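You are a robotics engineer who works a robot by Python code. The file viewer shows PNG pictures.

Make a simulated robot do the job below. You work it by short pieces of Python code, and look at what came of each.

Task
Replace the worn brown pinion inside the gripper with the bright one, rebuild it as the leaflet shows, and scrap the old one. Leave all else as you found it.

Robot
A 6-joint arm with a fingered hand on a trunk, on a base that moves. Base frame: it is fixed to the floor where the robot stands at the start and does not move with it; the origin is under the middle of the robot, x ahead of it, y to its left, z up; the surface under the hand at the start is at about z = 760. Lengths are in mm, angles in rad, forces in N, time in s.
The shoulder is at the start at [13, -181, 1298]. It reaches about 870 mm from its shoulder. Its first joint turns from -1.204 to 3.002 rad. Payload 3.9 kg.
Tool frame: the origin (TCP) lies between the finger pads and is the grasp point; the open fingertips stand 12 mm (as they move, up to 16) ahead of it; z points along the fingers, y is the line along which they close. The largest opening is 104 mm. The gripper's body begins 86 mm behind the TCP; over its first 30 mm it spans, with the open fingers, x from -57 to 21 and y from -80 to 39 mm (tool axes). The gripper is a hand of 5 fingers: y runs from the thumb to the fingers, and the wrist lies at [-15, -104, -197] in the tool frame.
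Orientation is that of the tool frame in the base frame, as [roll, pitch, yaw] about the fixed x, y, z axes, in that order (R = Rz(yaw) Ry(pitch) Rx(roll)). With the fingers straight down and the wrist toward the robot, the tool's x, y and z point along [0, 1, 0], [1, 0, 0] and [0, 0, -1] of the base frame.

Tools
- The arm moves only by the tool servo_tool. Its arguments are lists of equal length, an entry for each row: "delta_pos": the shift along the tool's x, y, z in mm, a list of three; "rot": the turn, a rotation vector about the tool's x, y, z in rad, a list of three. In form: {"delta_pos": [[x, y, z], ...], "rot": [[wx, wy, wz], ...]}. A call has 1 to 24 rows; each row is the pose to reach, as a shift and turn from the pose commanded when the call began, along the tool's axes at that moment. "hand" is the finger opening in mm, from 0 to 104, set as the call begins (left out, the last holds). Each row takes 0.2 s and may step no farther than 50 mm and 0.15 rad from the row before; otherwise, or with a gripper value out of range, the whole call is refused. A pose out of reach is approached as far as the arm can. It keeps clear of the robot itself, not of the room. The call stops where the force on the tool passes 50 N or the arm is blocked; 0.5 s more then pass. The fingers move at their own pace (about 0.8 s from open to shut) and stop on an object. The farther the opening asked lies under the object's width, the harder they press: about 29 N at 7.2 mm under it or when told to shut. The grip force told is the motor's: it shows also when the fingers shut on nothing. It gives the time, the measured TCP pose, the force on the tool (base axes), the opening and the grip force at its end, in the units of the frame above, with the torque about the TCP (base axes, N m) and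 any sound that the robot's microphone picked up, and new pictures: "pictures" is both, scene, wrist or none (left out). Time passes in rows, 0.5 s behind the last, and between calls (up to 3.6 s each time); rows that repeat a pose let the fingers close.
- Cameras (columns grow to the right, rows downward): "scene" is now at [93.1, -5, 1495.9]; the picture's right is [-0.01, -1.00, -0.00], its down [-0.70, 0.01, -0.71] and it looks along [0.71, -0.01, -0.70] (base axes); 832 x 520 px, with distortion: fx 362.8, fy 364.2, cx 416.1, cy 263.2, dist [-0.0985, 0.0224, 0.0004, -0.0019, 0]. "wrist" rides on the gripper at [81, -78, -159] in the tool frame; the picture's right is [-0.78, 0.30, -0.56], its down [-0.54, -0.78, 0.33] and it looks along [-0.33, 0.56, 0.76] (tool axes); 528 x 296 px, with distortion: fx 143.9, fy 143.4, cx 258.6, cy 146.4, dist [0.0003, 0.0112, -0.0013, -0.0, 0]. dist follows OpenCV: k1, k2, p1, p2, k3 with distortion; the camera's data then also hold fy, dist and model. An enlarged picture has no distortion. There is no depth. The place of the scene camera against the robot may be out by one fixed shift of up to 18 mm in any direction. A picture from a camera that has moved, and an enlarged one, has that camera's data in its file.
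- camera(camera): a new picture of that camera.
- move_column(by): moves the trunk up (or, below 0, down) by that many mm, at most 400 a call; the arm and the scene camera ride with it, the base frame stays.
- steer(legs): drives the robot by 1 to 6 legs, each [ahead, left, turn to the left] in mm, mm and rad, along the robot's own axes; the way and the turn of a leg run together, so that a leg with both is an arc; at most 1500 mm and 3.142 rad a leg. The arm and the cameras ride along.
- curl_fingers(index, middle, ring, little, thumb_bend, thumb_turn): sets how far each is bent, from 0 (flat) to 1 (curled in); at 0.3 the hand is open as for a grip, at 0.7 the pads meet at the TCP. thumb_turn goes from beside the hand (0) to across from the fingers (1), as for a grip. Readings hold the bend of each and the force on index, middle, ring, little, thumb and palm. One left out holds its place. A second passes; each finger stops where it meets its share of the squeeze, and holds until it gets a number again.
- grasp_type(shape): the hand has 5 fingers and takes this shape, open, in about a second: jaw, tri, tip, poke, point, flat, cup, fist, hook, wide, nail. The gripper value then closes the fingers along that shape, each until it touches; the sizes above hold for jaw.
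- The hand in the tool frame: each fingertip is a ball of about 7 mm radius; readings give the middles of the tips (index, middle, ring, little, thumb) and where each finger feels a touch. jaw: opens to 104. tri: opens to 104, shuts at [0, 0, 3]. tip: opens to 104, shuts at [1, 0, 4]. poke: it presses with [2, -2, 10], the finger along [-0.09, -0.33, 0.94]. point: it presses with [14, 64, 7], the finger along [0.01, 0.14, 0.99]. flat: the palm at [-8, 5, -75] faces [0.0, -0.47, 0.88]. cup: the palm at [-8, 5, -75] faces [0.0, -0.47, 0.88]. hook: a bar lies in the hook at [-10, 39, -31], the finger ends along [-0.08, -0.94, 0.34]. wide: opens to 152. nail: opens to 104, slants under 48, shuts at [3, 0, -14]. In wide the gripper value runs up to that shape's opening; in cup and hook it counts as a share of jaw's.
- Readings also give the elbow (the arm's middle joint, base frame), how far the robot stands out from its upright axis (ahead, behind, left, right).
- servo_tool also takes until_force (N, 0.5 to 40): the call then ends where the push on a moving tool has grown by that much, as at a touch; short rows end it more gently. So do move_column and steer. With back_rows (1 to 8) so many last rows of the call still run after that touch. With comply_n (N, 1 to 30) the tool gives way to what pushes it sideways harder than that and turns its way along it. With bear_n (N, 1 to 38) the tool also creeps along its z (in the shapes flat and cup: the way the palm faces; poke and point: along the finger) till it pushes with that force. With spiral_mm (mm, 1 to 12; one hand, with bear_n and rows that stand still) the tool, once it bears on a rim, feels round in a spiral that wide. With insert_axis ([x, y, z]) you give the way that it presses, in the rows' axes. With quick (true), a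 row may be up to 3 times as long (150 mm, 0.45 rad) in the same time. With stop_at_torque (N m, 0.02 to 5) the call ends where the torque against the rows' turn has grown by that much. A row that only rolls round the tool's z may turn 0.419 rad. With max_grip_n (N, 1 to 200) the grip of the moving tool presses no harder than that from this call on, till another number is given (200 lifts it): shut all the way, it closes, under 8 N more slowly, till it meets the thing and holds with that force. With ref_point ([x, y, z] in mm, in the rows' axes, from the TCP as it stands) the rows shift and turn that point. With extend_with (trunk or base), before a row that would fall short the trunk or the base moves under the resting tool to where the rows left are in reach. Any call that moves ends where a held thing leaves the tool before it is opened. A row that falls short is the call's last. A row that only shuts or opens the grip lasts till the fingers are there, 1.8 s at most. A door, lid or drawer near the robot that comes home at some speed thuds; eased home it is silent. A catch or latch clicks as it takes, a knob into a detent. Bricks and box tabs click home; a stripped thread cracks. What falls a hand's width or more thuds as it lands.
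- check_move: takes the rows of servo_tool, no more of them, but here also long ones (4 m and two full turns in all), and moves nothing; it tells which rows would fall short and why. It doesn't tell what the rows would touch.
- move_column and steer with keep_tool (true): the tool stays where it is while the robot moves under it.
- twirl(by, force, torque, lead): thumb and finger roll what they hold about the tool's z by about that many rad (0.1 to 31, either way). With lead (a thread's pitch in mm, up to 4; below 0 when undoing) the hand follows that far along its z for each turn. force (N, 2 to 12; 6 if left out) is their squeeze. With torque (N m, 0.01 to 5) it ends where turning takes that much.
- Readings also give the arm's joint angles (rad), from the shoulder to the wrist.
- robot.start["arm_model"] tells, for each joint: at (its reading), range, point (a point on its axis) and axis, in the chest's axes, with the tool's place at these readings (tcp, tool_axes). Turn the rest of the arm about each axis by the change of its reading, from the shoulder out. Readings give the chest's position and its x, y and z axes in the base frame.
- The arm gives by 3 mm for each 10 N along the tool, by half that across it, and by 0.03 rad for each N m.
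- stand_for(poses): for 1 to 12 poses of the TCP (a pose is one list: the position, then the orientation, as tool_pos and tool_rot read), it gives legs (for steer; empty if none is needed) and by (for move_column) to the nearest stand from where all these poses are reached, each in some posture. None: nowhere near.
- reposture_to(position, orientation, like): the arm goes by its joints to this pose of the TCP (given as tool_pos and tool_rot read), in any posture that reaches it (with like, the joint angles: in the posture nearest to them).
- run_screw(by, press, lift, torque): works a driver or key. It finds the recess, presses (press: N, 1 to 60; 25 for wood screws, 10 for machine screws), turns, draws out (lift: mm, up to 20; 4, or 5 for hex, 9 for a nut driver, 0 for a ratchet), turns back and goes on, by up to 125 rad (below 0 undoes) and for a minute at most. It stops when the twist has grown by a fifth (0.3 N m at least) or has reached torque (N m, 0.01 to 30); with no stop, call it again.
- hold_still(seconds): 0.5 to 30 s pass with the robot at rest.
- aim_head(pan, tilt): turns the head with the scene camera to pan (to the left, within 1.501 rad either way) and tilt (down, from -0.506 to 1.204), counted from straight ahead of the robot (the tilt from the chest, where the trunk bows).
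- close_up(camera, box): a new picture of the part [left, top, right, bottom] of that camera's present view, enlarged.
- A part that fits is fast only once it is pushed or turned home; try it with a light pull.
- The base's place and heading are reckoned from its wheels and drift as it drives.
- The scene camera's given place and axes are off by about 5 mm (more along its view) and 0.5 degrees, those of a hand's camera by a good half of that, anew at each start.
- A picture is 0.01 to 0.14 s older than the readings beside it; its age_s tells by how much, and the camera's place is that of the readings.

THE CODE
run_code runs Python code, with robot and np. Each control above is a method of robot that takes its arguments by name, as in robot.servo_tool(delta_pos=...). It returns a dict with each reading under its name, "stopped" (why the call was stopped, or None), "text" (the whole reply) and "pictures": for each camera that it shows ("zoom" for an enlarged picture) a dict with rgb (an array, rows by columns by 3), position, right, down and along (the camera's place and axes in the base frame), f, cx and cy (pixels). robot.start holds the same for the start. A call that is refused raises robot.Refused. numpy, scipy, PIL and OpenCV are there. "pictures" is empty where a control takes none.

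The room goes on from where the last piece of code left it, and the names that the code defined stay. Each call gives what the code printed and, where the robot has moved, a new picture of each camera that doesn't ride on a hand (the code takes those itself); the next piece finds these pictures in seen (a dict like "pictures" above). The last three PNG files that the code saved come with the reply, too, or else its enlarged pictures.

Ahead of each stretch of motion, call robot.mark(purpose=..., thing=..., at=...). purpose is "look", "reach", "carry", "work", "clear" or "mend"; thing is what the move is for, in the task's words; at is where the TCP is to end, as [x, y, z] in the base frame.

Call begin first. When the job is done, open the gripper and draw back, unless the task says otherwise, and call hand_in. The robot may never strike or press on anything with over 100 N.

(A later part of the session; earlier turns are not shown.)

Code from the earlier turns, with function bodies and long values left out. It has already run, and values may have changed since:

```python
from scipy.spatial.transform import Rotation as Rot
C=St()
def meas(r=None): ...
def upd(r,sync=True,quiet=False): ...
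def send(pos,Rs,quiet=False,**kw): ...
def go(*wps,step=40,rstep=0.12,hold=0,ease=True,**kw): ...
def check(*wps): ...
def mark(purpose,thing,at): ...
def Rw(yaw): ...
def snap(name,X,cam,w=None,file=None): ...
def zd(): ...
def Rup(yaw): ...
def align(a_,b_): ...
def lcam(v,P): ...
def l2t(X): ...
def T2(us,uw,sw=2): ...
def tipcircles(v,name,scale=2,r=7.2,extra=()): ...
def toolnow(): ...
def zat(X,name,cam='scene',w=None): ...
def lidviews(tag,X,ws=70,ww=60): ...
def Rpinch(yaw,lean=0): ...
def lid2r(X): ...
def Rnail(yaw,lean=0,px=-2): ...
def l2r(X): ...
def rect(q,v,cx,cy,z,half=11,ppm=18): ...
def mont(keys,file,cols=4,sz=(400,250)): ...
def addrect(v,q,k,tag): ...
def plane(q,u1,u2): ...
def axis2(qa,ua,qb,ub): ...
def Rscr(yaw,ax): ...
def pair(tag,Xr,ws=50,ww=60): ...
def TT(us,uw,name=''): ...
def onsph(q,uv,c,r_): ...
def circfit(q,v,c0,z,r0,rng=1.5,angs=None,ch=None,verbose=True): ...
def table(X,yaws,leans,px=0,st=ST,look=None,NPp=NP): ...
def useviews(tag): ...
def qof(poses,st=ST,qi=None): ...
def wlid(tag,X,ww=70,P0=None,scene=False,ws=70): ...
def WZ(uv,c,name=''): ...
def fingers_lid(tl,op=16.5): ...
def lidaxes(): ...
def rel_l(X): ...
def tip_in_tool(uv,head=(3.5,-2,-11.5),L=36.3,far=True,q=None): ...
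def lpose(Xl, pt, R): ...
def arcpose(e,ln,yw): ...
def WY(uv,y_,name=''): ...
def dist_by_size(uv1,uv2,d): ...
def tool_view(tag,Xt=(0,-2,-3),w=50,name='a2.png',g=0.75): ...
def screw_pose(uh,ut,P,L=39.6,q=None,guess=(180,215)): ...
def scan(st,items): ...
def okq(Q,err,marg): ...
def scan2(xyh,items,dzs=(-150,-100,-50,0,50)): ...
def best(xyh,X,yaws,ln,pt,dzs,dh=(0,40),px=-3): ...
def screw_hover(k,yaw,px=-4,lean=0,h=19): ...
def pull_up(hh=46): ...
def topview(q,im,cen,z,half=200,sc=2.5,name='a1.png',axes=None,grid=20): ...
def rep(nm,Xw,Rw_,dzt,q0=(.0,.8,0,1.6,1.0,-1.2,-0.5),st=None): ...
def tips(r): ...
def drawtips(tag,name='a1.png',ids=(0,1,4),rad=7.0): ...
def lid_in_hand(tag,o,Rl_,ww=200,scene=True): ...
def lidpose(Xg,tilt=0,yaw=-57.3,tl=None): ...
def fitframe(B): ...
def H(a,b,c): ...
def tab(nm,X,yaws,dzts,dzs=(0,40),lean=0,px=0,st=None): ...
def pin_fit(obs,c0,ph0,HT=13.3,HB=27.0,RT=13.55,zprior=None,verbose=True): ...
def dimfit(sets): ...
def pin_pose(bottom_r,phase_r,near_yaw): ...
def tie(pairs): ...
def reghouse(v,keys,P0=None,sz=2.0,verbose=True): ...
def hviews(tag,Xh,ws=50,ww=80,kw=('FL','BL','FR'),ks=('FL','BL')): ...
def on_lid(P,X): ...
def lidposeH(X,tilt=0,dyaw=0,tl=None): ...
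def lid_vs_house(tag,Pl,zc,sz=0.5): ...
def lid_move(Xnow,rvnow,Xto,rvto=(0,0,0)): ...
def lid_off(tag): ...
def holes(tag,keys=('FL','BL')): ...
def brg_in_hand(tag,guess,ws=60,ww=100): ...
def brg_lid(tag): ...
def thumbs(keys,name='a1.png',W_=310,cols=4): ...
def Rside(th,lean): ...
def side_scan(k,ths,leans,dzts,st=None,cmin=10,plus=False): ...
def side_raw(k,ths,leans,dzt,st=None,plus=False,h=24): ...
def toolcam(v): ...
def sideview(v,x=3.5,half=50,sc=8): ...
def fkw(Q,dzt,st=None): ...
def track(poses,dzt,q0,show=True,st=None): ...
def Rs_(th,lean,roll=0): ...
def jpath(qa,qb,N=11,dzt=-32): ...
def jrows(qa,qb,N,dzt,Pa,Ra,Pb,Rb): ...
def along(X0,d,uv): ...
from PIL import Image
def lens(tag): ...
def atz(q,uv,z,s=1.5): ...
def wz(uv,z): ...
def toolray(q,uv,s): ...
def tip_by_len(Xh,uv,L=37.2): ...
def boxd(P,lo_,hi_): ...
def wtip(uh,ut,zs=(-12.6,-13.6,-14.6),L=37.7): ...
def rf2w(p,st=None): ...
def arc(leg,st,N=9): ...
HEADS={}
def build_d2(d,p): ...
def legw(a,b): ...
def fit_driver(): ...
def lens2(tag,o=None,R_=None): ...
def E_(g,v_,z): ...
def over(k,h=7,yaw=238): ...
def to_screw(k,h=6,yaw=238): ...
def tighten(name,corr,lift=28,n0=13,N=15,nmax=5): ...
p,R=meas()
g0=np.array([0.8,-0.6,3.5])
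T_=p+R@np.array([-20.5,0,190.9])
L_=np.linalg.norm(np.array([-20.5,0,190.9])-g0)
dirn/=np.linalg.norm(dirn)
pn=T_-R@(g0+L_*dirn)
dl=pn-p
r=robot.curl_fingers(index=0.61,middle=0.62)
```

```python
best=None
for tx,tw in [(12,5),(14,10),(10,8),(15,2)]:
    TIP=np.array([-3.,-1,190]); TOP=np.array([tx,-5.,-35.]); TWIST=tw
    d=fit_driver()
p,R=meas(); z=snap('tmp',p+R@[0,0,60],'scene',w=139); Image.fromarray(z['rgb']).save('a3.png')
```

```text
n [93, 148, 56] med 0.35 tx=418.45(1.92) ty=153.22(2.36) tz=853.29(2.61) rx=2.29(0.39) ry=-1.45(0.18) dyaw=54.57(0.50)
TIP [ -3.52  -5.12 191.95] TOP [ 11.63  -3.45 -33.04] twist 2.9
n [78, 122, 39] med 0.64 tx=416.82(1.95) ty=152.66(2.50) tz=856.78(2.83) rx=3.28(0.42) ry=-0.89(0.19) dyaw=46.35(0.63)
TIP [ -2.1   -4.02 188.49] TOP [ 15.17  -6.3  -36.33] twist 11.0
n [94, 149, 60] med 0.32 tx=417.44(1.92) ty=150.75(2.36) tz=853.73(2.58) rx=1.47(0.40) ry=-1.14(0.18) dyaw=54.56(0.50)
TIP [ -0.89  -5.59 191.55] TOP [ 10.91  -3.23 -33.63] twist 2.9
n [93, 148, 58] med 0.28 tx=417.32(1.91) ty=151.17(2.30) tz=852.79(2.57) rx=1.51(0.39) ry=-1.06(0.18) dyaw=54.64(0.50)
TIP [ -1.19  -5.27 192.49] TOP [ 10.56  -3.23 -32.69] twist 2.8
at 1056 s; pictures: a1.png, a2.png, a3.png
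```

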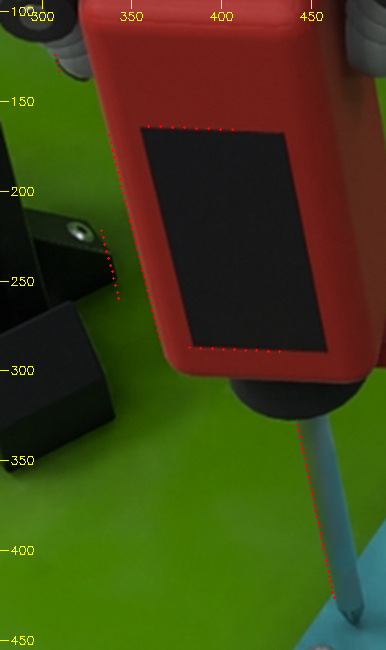

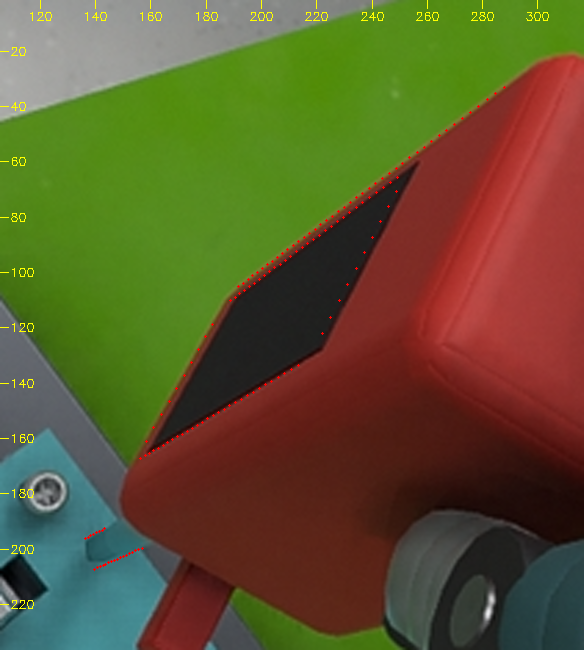

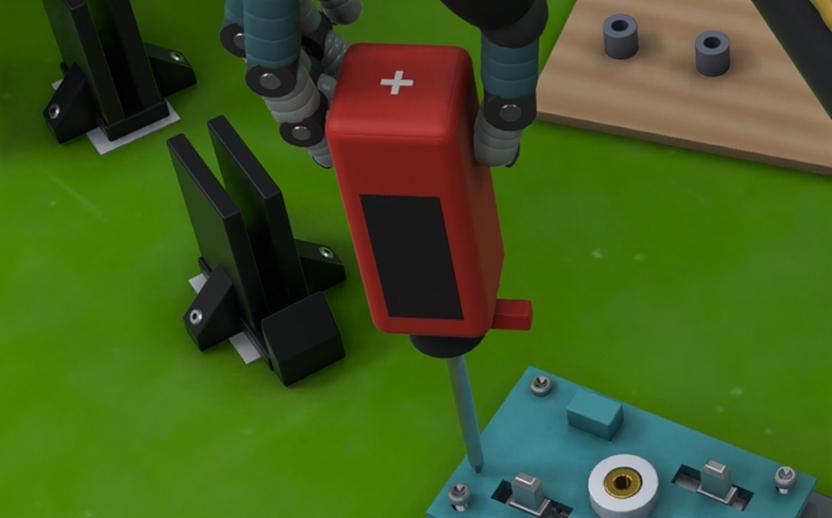

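```python
r=robot.curl_fingers(index=0.64,middle=0.62,thumb_bend=0.66,thumb_turn=0.985); upd(r,sync=False); print(r['fingertips'],r['bend'])
```

```text
t 1058.6 pos [ 434.6  134.8 1046.7] rpy [ 179.85   -1.2  -126.39] F [0.4, -0.8, 3.0] M [-0.19, -0.14, 0.04] w 37.1 gf 12.0 ff [4.9, 6.7, 0.0, 0.1, 12.2, 0.0] stop None
   > mean force: [0.49, -0.52, 3.62]
   > touch: [[6.5, 16.0, 5.0], [-8.6, 14.9, 4.7], -, -, [5.6, -25.5, 4.5]]
   > stops so far: 2
[[6.3, 21.4, 5.2], [-11.3, 19.1, 3.7], [-27.3, 22.5, -0.1], [-42.8, 24.6, -12.2], [6.0, -31.1, 5.7]] [0.58, 0.6, 0.59, 0.59, 0.61, 0.97]
at 1059 s; pictures: scene
```

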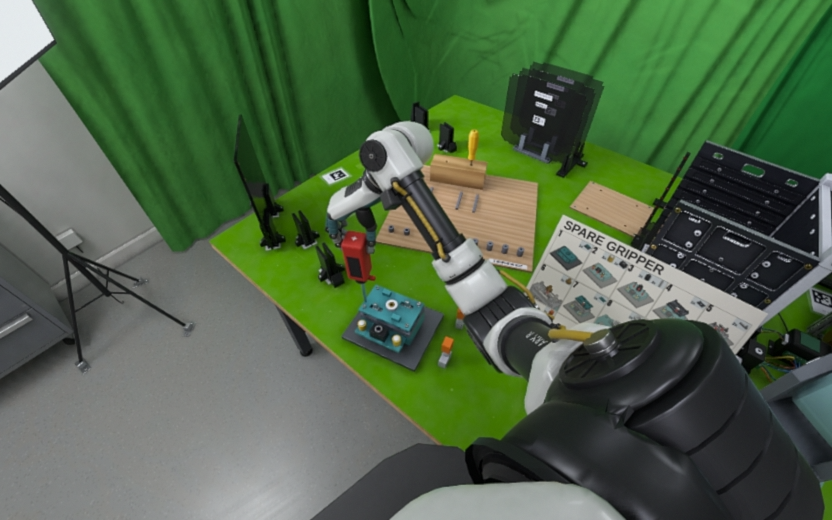

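```python
lidviews('275',H(-60,-20,3),ws=30,ww=35)
p,R=meas(); print(R.T@[0,0,-1.],zd(),C.p,p)
```

```text
n [611] med 0.32 x=464.72(0.06) y=111.30(0.08) z=852.32(0.05) yaw=-57.66(0.08)
n [618] med 0.14 x=459.08(0.12) y=110.71(0.11) z=851.84(0.63) yaw=-57.72(0.14)
[-0.02 -0.    1.  ] [-0.05 -0.01  1.  ] [ 432.54  135.17 1051.81] [ 434.6  134.8 1046.7]
at 1066 s; pictures: a1.png, a2.png
```

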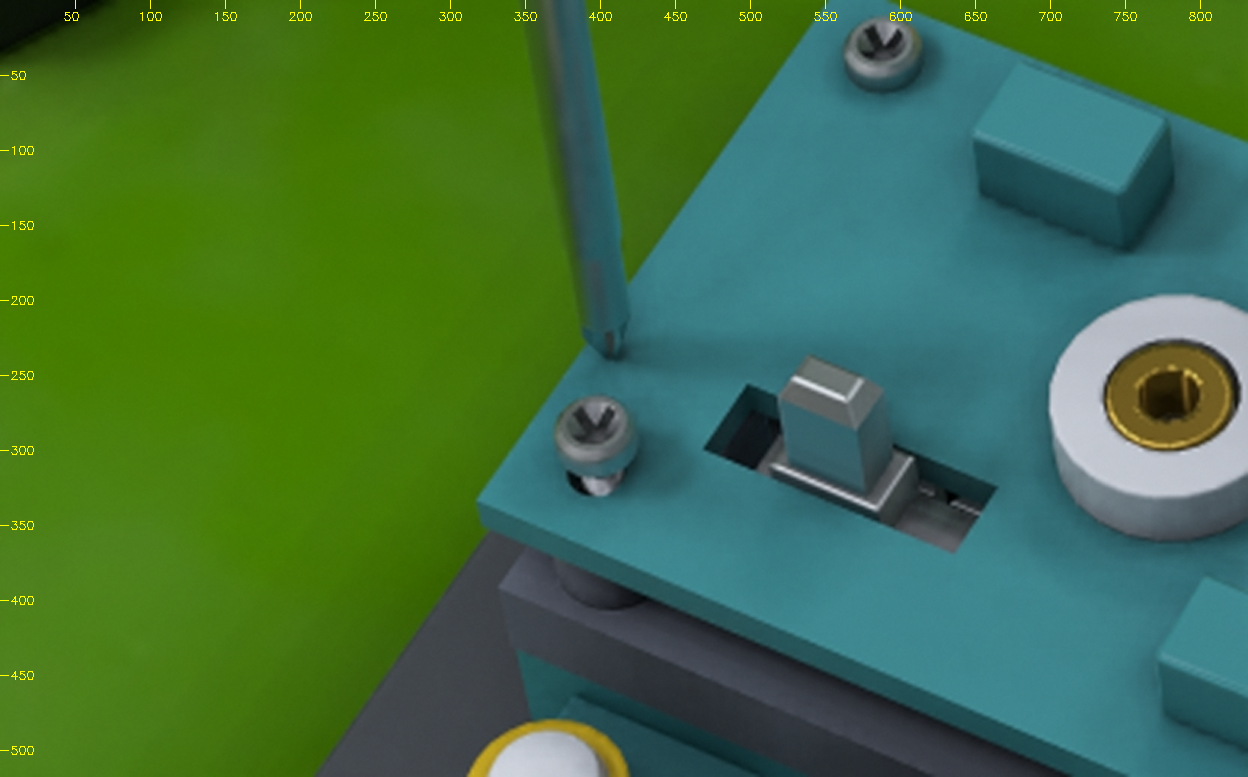

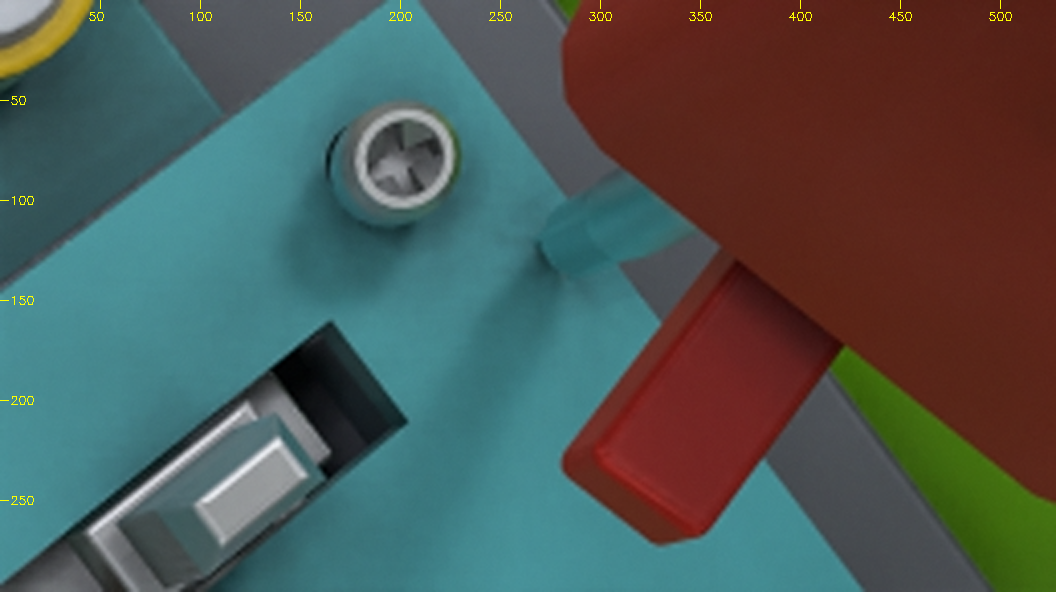

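```python
mark('mend','screwdriver',C.p+[0,0,14])
p0=C.p.copy()
r=send([p0]*4+[p0+[0,0,4],p0+[0,0,10],p0+[0,0,14],p0+[0,0,14]],[C.R]*8,hand=0,max_grip_n=200); print(r['fingertips'],r['bend'])
lidviews('276',H(*HEADS['FL'])+[0,0,4],ws=30,ww=40)
```

```text
t 1068.0 pos [ 435.8  135.9 1056.7] rpy [ 179.74   -1.09 -126.51] F [-0.2, 0.6, -3.7] M [0.02, -0.04, 0.02] w 17.9 gf 29.3 ff [21.1, 13.3, 0.0, 0.0, 34.4, 0.0] stop None
   > touch: [[5.7, 20.1, 5.8], [-10.0, 17.9, 4.9], -, -, [9.2, -22.3, 4.8]]
   > joints allow a turn about the tool's z of: [2.443, -0.524]
   > stops so far: 2
[[6.5, 24.3, 5.8], [-11.9, 21.0, 5.1], [-26.5, 11.5, 0.1], [-41.6, 13.1, -11.2], [8.6, -26.2, 4.7]] [0.56, 0.59, 0.67, 0.67, 0.6, 0.96]
n [610] med 0.31 x=464.55(0.06) y=111.35(0.08) z=852.32(0.05) yaw=-57.67(0.08)
n [617] med 0.14 x=459.43(0.12) y=111.54(0.12) z=851.42(0.66) yaw=-57.85(0.14)
at 1068 s; pictures: scene, a1.png, a2.png
```

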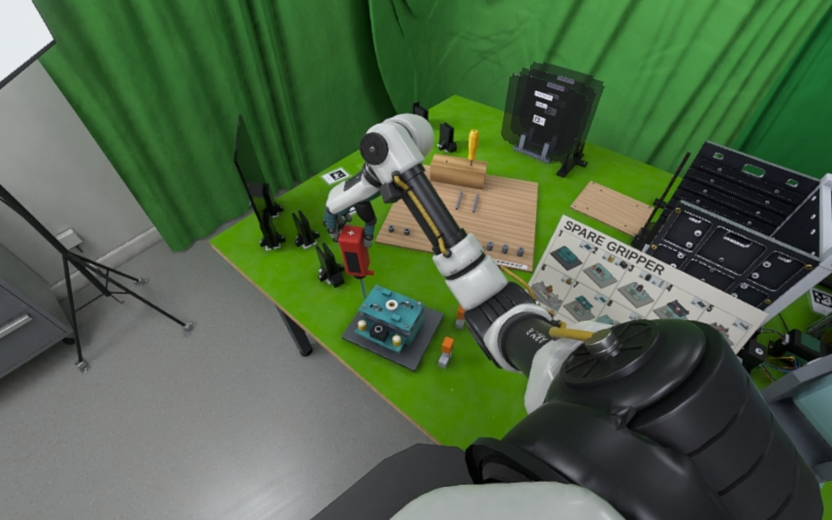

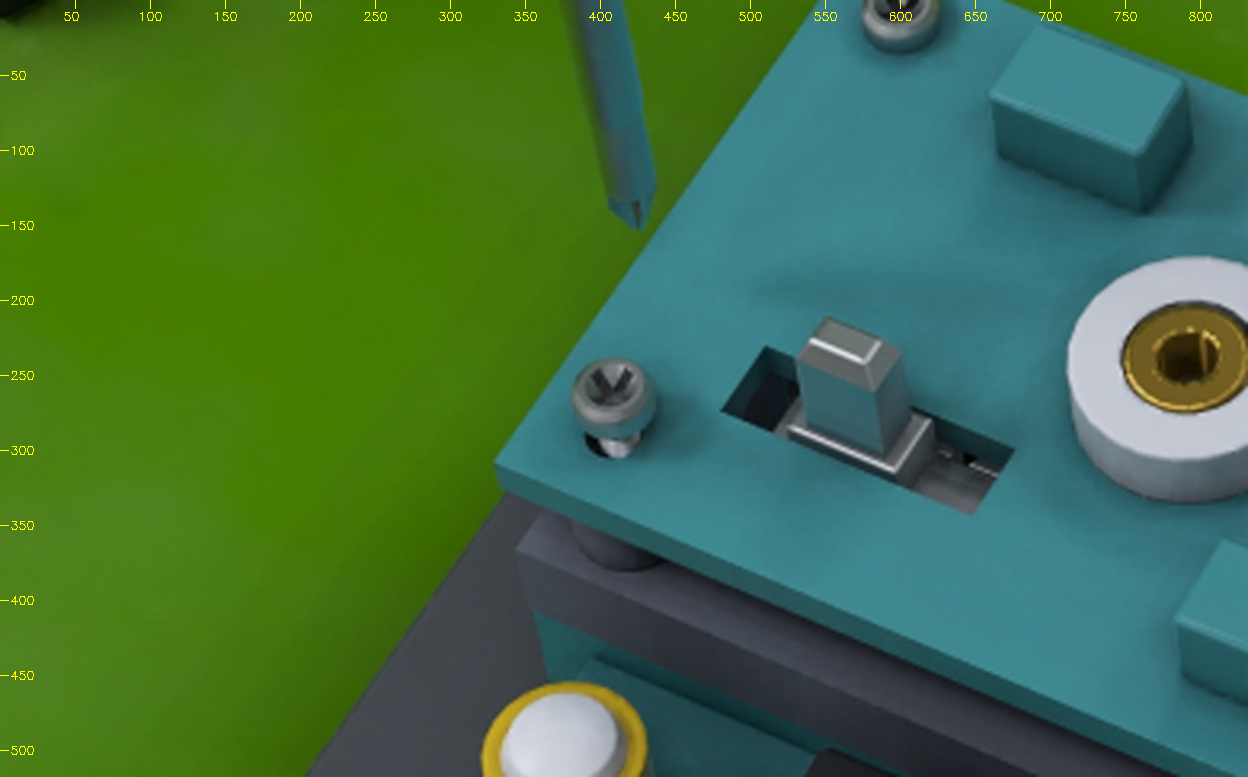

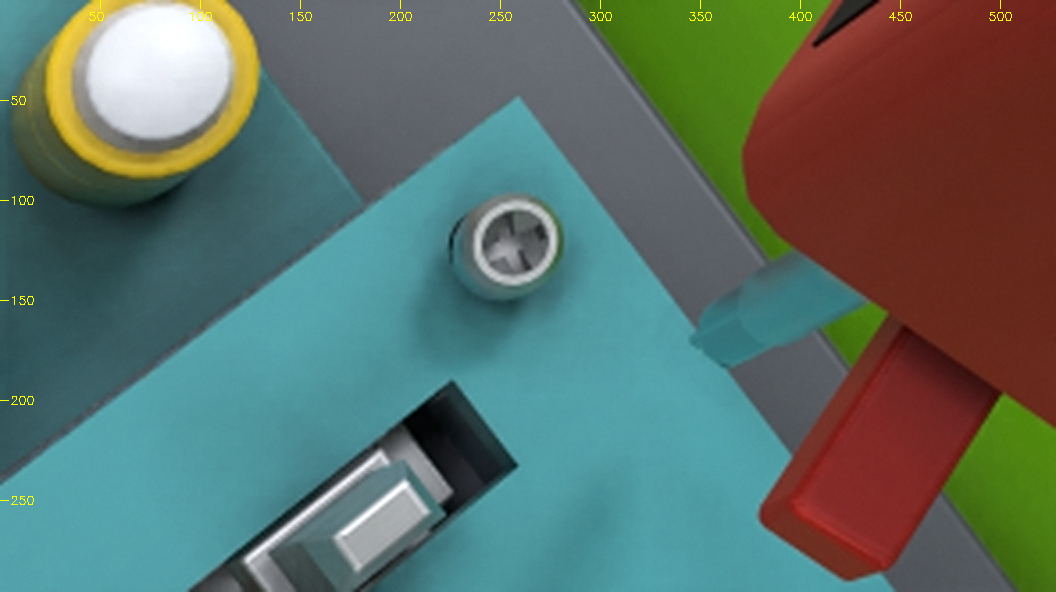

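```python
tp=T2((639,230),(691,341)); hd=T2((613,383),(516,241)); Tm=l2t(tp)
for tx,ty,tw in [(10,-1,4),(12,-1,7)]:
    TIP=Tm+[-1,-2,0]; TOP=np.array([tx,ty,Tm[2]-225.]); TWIST=tw
    d=fit_driver()
```

```text
lid [-60.8 -13.3  12.2] tool [ -2.   -2.  193.3] err 0.0
lid [-55.1 -29.6   7.5] tool [ 15.1  -0.2 198.3] err 0.3
n [204, 155, 65] med 0.29 tx=418.91(1.89) ty=153.18(2.13) tz=865.63(2.12) rx=2.53(0.35) ry=-1.71(0.15) dyaw=49.00(0.32)
TIP [ -1.71  -5.18 191.05] TOP [ 14.58  -3.83 -33.85] twist 8.4
n [204, 155, 65] med 0.29 tx=418.97(1.89) ty=153.29(2.12) tz=865.61(2.12) rx=2.56(0.34) ry=-1.72(0.15) dyaw=48.98(0.32)
TIP [ -1.83  -5.16 191.07] TOP [ 14.57  -3.86 -33.83] twist 8.4
at 1068 s; pictures: a1.png, a2.png
```

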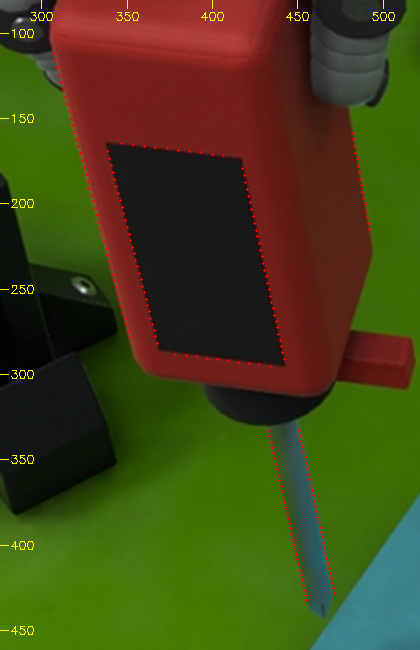

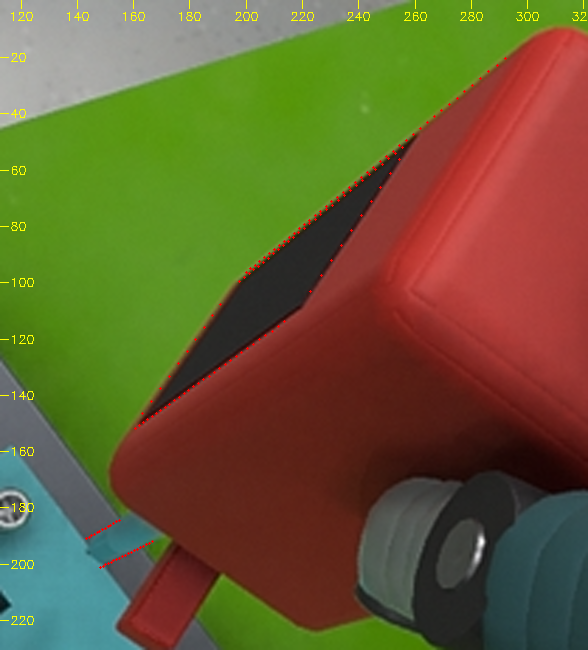

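```python
dT=Tm-TIP; TIP=TIP+dT; TOP=TOP+dT
def aim2(tp,hd,h,yaw=238,db=0.):
    pm,Rm=meas(); R=Rup(yaw)
    dR=R@C.R.T   # commanded change of orientation
    d=lidaxes()@(hd+[0,db,h]-tp)+Rm@TIP-dR@Rm@TIP
    return C.p+d,R
t_,R_=aim2(tp,hd,5); print(t_-C.p); check((t_,R_))
mark('reach','front-left screw',t_)
go((t_,R_),step=8,rstep=.02,hold=1)
lidviews('277',H(*HEADS['FL'])+[0,0,3],ws=30,ww=25); print(meas()[1]@zd())
```

```text
[-6.43 -2.93 -0.05]
every row is in reach
t 1069.2 pos [ 429.3  131.1 1057.2] rpy [-179.91   -4.41 -126.39] F [-0.4, 0.3, -3.3] M [0.03, -0.02, 0.02] w 18.0 gf 29.3 ff [22.0, 10.8, 0.0, 0.1, 33.5, 0.0] stop None
   > touch: [[6.6, 20.2, 5.7], [-9.0, 17.3, 4.7], -, -, [10.0, -21.8, 4.4]]
   > joints allow a turn about the tool's z of: [2.443, -0.524]
   > stops so far: 2
n [610] med 0.31 x=464.63(0.06) y=111.23(0.08) z=852.32(0.05) yaw=-57.66(0.08)
n [615] med 0.16 x=459.23(0.12) y=110.47(0.12) z=851.08(0.69) yaw=-57.77(0.14)
[ 0.   -0.01 -1.  ]
at 1069 s; pictures: scene, a1.png, a2.png
```

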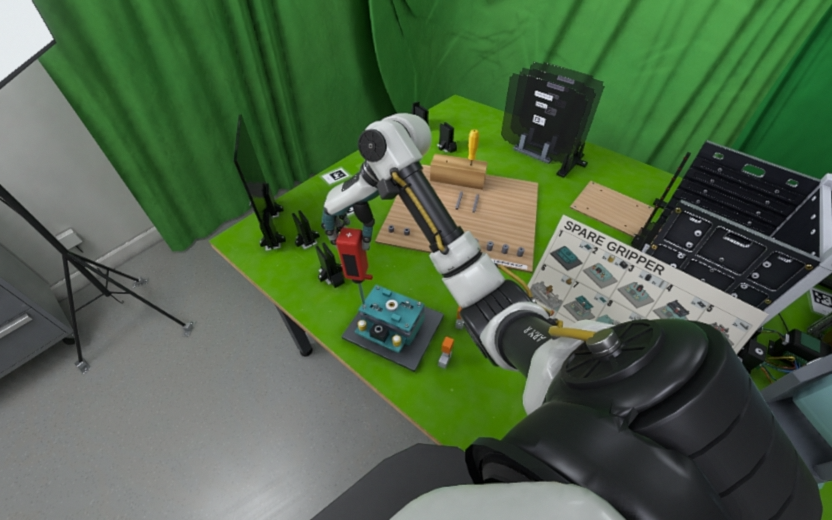

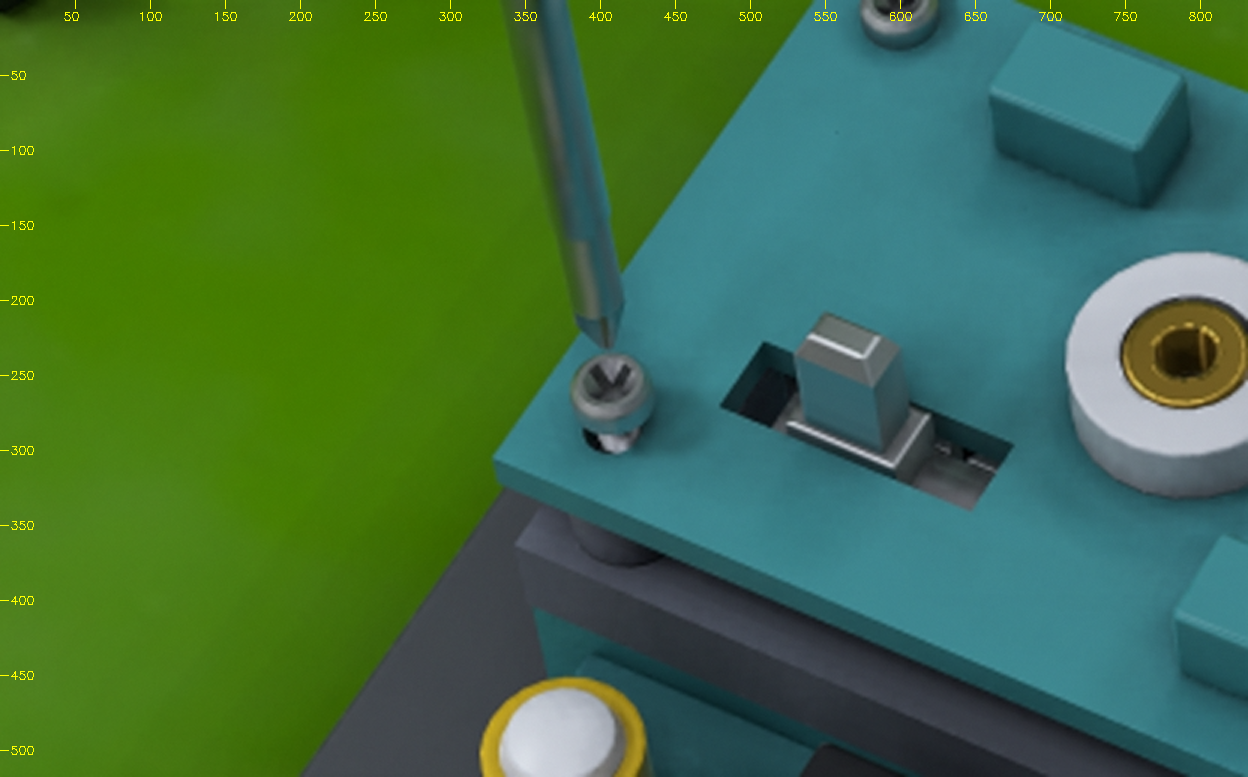

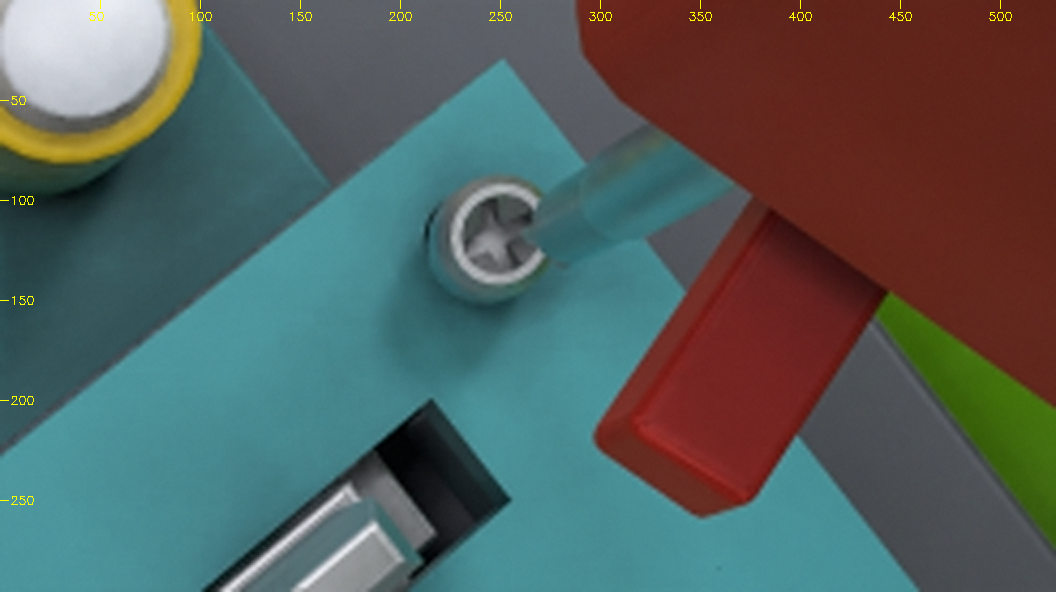

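```python
tp=T2((607,350),(523,237)); hd=T2((612,378),(499,233)); off=tp-hd; print(off)
def tighten(name,corr,lift=30,n0=14,N=15,nmax=5):
    mark('work',name,C.p+corr+[0,0,-10]); z0=meas()[0][2]
    def rep_(r): print('t',r['time_s'],'dz %.1f'%(r['tool_pos'][2]-z0),'F',r.get('mean force'),r['force'],'M',r['moment'],'tips',[np.round(t[:2],1).tolist() for t in np.array(r['fingertips'])[[0,1,4]]],r['finger forces'],r.get('heard'),r['stopped'])
    r=go((C.p+corr,),hold=n0,bear_n=N,insert_axis=zd().tolist(),quiet=True); rep_(r); z=r['tool_pos'][2]
    for i in range(nmax):
        if r['stopped'] or abs(r['moment'][2])>0.25: break
        r=send([C.p]*3,[C.R]*3,bear_n=N,insert_axis=zd().tolist(),quiet=True); rep_(r)
        dz=z-r['tool_pos'][2]; z=r['tool_pos'][2]
        if dz<0.35 and z0-z>8: break
    mark('clear',name,C.p+[0,0,lift]); r=go((C.p+[0,0,lift],),step=15,ease=False); print(r['fingertips']); return r
corr=lidaxes()@np.array([-off[0],-off[1]-0.4,0]); print(corr)
assert np.abs(corr).max()<2
tighten('front-left screw',corr)
lidviews('278',H(*HEADS['FL'])+[0,0,3],ws=30,ww=50)
```

```text
lid [-55.5 -28.6  11.2] tool [ -2.8  -2.2 193.4] err 0.1
lid [-55.  -29.7   7.6] tool [ -1.8  -2.2 197. ] err 0.2
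[-0.51  1.09  3.53]
[-1.07 -1.16  0.  ]
t 1072.3 dz -8.9 F [0.42, 0.49, 9.64] [-0.1, 1.3, 10.3] M [-0.08, -0.02, 0.04] tips [[5.9, 22.8], [-10.8, 20.2], [14.4, -26.9]] [22.6, 13.9, 0.0, 0.1, 36.5, 0.1] None None
t 1073.5 dz -12.4 F [0.31, -0.01, 10.69] [-0.2, 0.3, 10.5] M [-0.11, -0.03, 0.17] tips [[6.6, 22.9], [-10.8, 20.2], [12.4, -25.9]] [21.7, 14.5, 0.1, 0.0, 36.6, 0.1] None None
t 1074.9 dz -11.1 F [-0.2, -0.21, 10.48] [-1.3, 0.3, 9.8] M [-0.02, 0.16, 0.02] tips [[10.9, 22.5], [-12.1, 23.3], [-13.8, -20.9]] [27.2, 12.1, 0.1, 0.0, 31.3, 0.0] None None
t 1076.1 pos [ 427.8  130.7 1068.7] rpy [-179.97   -4.35 -126.39] F [0.0, 0.2, -3.3] M [0.04, -0.03, -0.03] w 16.5 gf 28.9 ff [28.7, 21.5, 0.0, 0.1, 23.8, 0.1] stop None
   > touch: [[9.2, 24.5, 5.6], [-9.3, 17.1, 4.1], -, -, [-10.5, -12.2, 0.9]]
   > joints allow a turn about the tool's z of: [2.269, -0.524]
   > stops so far: 2
[[10.5, 27.9, 6.2], [-14.1, 19.8, 4.2], [-26.2, 10.2, -0.2], [-41.6, 13.1, -11.2], [-13.2, -15.3, 0.8]]
n [606] med 0.32 x=464.54(0.06) y=111.35(0.08) z=852.32(0.05) yaw=-57.67(0.08)
n [620] med 0.15 x=460.27(0.13) y=111.35(0.12) z=851.95(0.70) yaw=-57.75(0.15)
at 1076 s; pictures: scene, a1.png, a2.png
```

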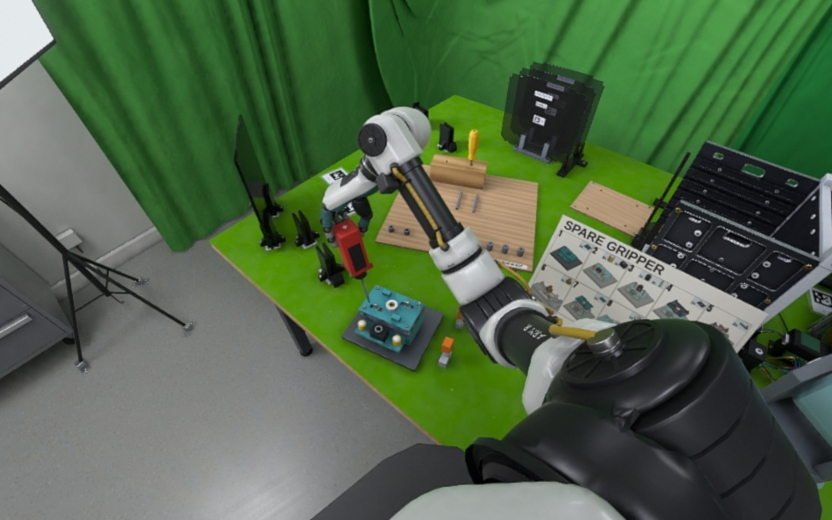

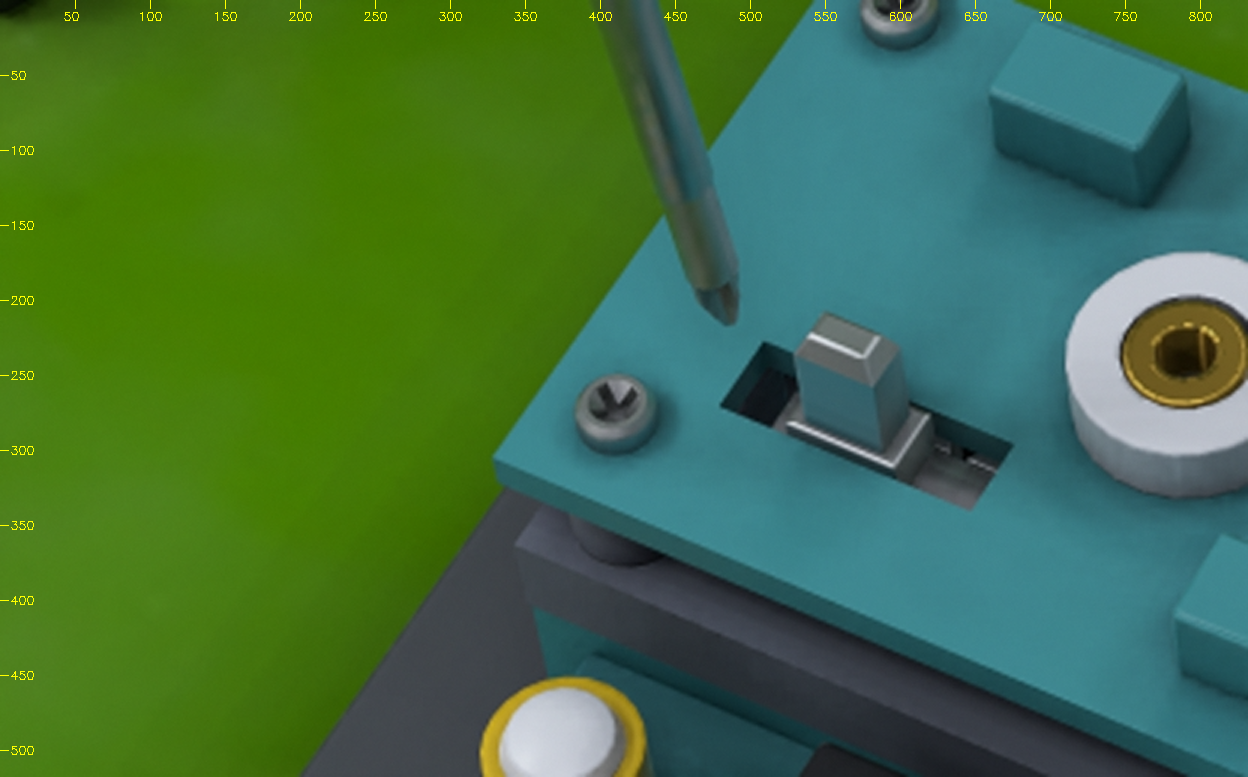

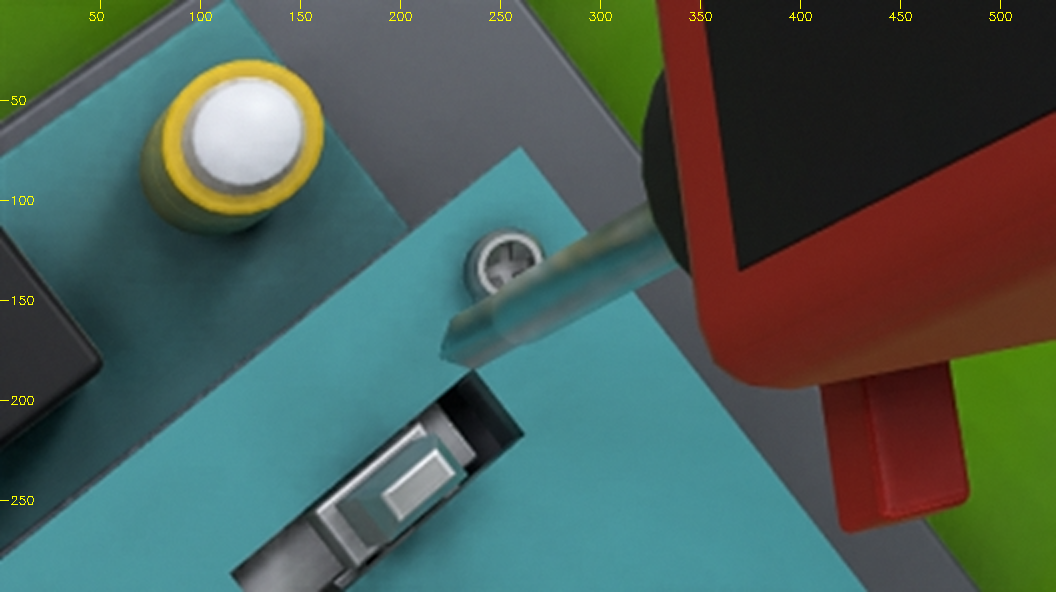

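```python
tp=T2((731,324),(441,352)); hd=T2((617,398),(511,265)); Tm=l2t(tp)
for tx,ty,tw in [(2,8,-35),(0,5,-40),(4,10,-30)]:
    TIP=Tm+[-1,-2,0]; TOP=np.array([tx,ty,Tm[2]-224.]); TWIST=tw
    d=fit_driver()
```

```text
lid [-38.5 -28.3  26.3] tool [  2.7 -17.7 189.9] err 0.3
lid [-55.  -29.6   3.7] tool [ -4.9  -2.2 212. ] err 0.3
n [222, 148, 120] med 0.24 tx=418.16(1.81) ty=127.89(1.99) tz=878.92(1.60) rx=-5.82(0.29) ry=-3.51(0.15) dyaw=91.47(0.28)
TIP [  0.28 -20.5  190.36] TOP [  5.43   3.28 -33.82] twist -33.9
n [217, 118, 83] med 0.35 tx=418.28(1.87) ty=128.16(2.06) tz=876.94(2.19) rx=-6.14(0.41) ry=-3.47(0.16) dyaw=-268.18(0.36)
TIP [ -0.17 -20.44 192.31] TOP [  3.84   3.87 -31.84] twist -34.2
n [92, 149, 120] med 0.19 tx=415.79(1.83) ty=128.12(2.06) tz=878.21(1.69) rx=-5.92(0.30) ry=-3.43(0.17) dyaw=91.25(0.40)
TIP [  1.29 -18.37 191.15] TOP [  5.96   5.35 -33.05] twist -33.6
at 1076 s; pictures: a1.png, a2.png
```

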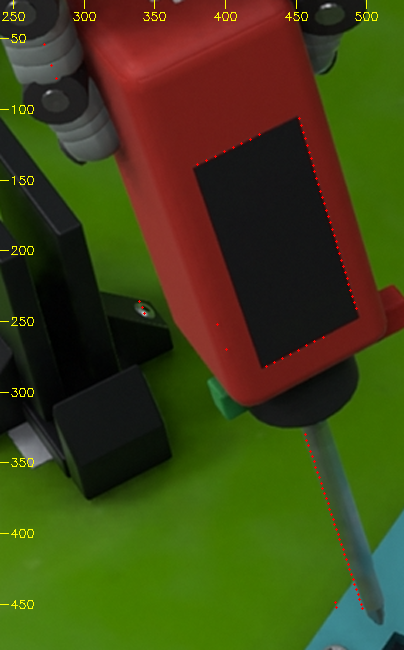

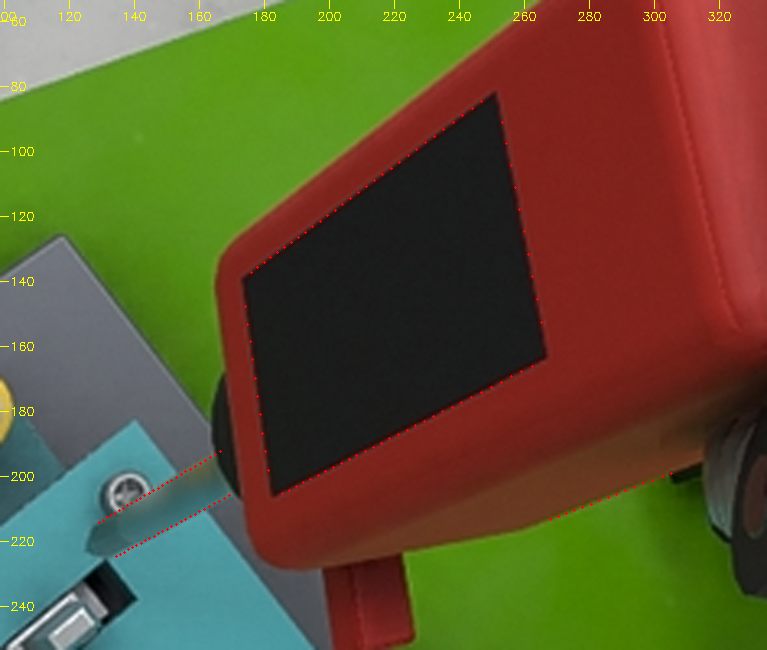

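```python
TIP=Tm.copy(); TOP=Tm+np.array([5.43,3.28,-33.82])-np.array([0.28,-20.5,190.36]); TWIST=-34.
R_=Rw(238)@Rot.from_rotvec(np.radians([3.,5.5,0])).as_matrix()
print('driver up-direction in nominal tool axes (deg)',np.degrees(Rw(238).T@(-R_@zd())))
if np.degrees(Rw(238).T@(-R_@zd()))[1]>5: R_=Rw(238)@Rot.from_rotvec(np.radians([-3.,5.5,0])).as_matrix()
print(np.degrees(Rw(238).T@(-R_@zd())))
def aimR(tp,X,R):
    pm,Rm=meas(); dR=R@C.R.T
    return C.p+lidaxes()@(np.array(X)-tp)+Rm@TIP-dR@Rm@TIP,R
w1=aimR(tp,np.r_[HEADS['BR'][:2],27],R_); w2=aimR(tp,HEADS['BR']+[0,0,7],R_); print(w1[0],w2[0]); check(w1,w2)
```

```text
driver up-direction in nominal tool axes (deg) [ -4.14   9.01 -56.43]
[ -4.17   3.05 -57.06]
[ 532.27   74.47 1076.98] [ 532.27   74.47 1064.6 ]
every row is in reach
at 1076 s; pictures: scene
```

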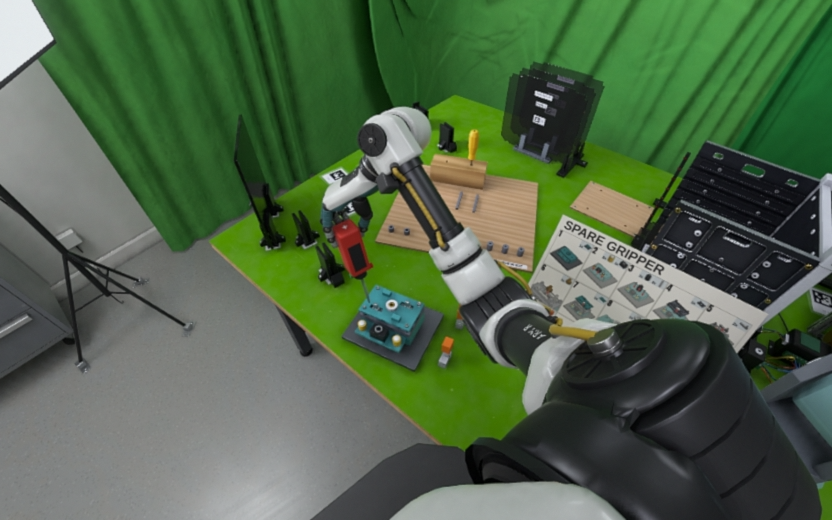

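```python
R_=Rw(238)@Rot.from_rotvec(np.radians([-3.,6.8,0])).as_matrix()
w1=aimR(tp,np.r_[HEADS['BR'][:2],28],R_); w2=aimR(tp,HEADS['BR']+[0,0,7],R_); check(w1,w2)
mark('reach','back-right screw',w2[0])
go(w1,w2,step=22,rstep=.04,hold=1); print(C.r['fingertips'])
lidviews('279',H(*HEADS['BR'])+[0,0,3],ws=30,ww=30)
```

```text
every row is in reach
t 1078.3 pos [ 536.1   76.5 1057.4] rpy [ 177.67   -6.88 -126.05] F [-0.4, -0.5, -3.3] M [0.03, -0.12, -0.01] w 15.4 gf 29.1 ff [28.1, 14.5, 0.0, 0.0, 27.5, 0.1] stop None
   > touch: [[7.6, 26.7, 5.8], [-7.9, 13.0, 7.1], -, -, [-2.1, -13.1, 3.4]]
   > joints allow a turn about the tool's z of: [1.92, -0.524]
   > stops so far: 2
[[8.3, 30.8, 5.9], [-13.3, 15.3, 3.8], [-26.2, 10.2, -0.2], [-41.6, 13.1, -11.2], [-3.1, -17.9, 2.8]]
n [609] med 0.31 x=464.55(0.06) y=111.24(0.08) z=852.32(0.05) yaw=-57.67(0.08)
n [532] med 0.25 x=459.32(0.28) y=111.57(0.25) z=851.64(1.03) yaw=-57.86(0.22)
at 1078 s; pictures: scene, a1.png, a2.png
```

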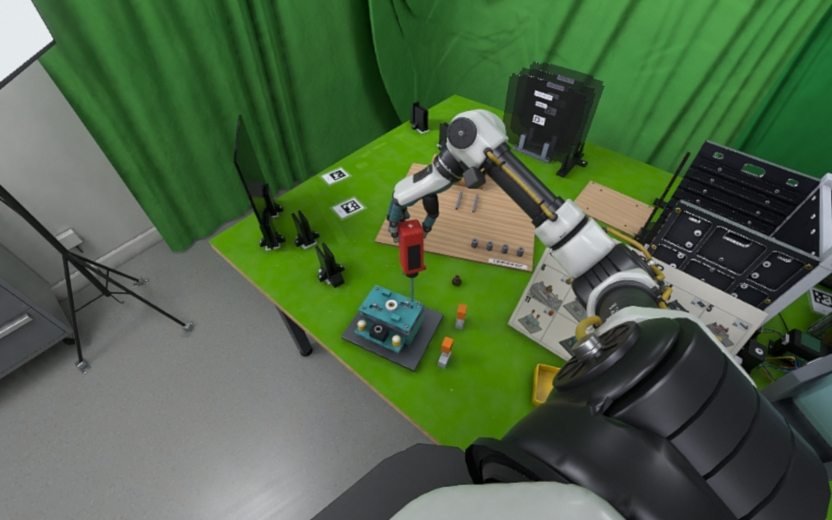

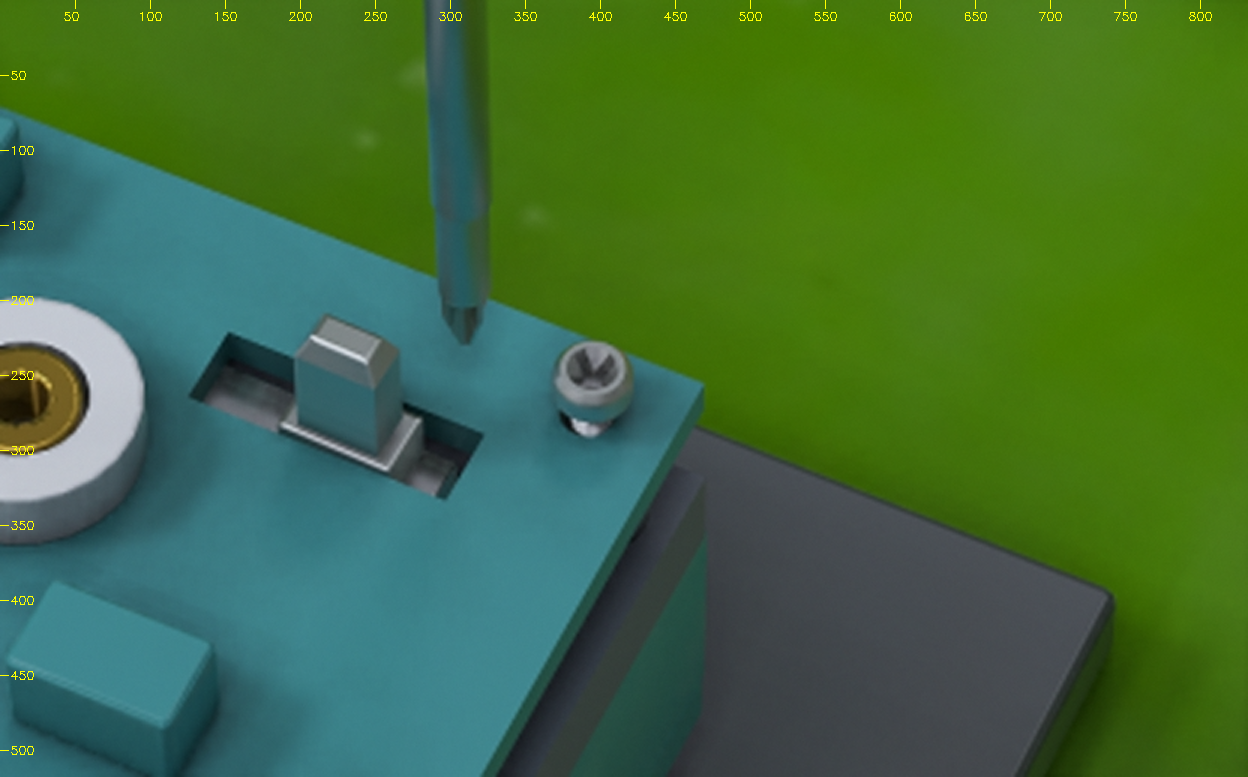

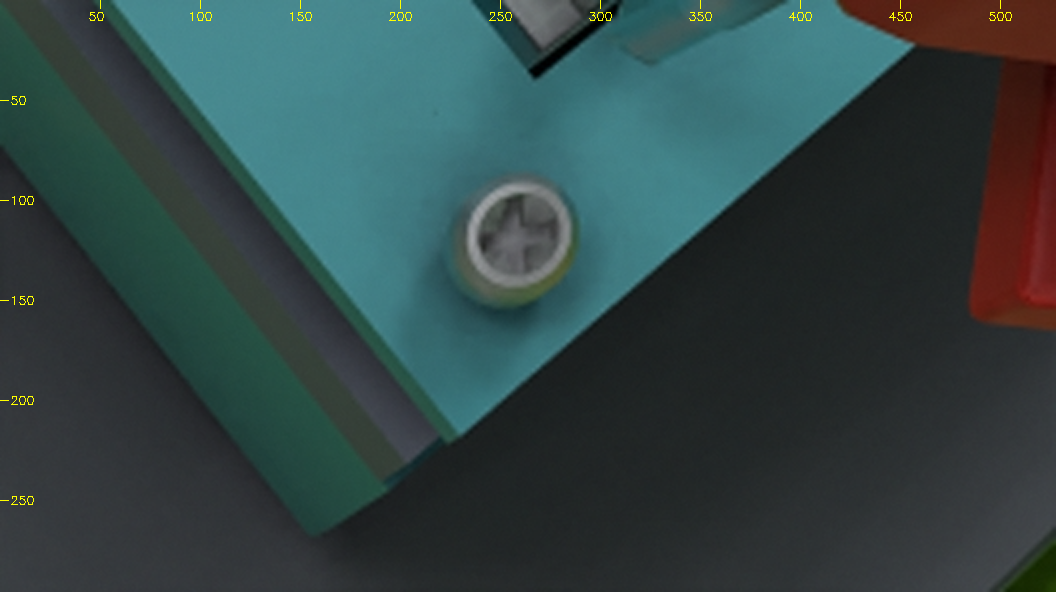

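```python
tp=T2((464,343),(620,43)); hd=T2((594,368),(521,234)); Tm=l2t(tp)
res=[]
for tx,ty,tw in [(12,8,-18),(14,6,-22),(10,8,-14)]:
    TIP=Tm+[-1,-2,0]; TOP=np.array([tx,ty,Tm[2]-224.]); TWIST=tw
    d=fit_driver(); res.append((TIP,TOP,TWIST))
```

```text
lid [42.8 25.9 11.7] tool [  1.3  -4.3 192.7] err 0.1
lid [55.3 32.2  6.9] tool [  0.6 -18.5 196.8] err 0.2
n [221, 169, 86] med 0.24 tx=506.47(1.87) ty=87.15(1.96) tz=865.34(1.61) rx=-3.37(0.26) ry=1.94(0.18) dyaw=75.14(0.28)
TIP [ -0.9   -5.35 193.29] TOP [ 10.85   4.39 -31.69] twist -17.3
n [221, 159, 86] med 0.28 tx=506.14(1.89) ty=86.94(1.97) tz=862.40(1.68) rx=-3.52(0.28) ry=2.01(0.18) dyaw=75.19(0.29)
TIP [ -0.91  -5.31 196.25] TOP [ 10.21   4.51 -28.76] twist -17.3
n [221, 169, 86] med 0.24 tx=506.45(1.87) ty=87.11(1.96) tz=865.32(1.61) rx=-3.39(0.26) ry=1.95(0.18) dyaw=75.13(0.28)
TIP [ -0.87  -5.36 193.31] TOP [ 10.83   4.39 -31.68] twist -17.3
at 1078 s; pictures: a1.png, a2.png
```

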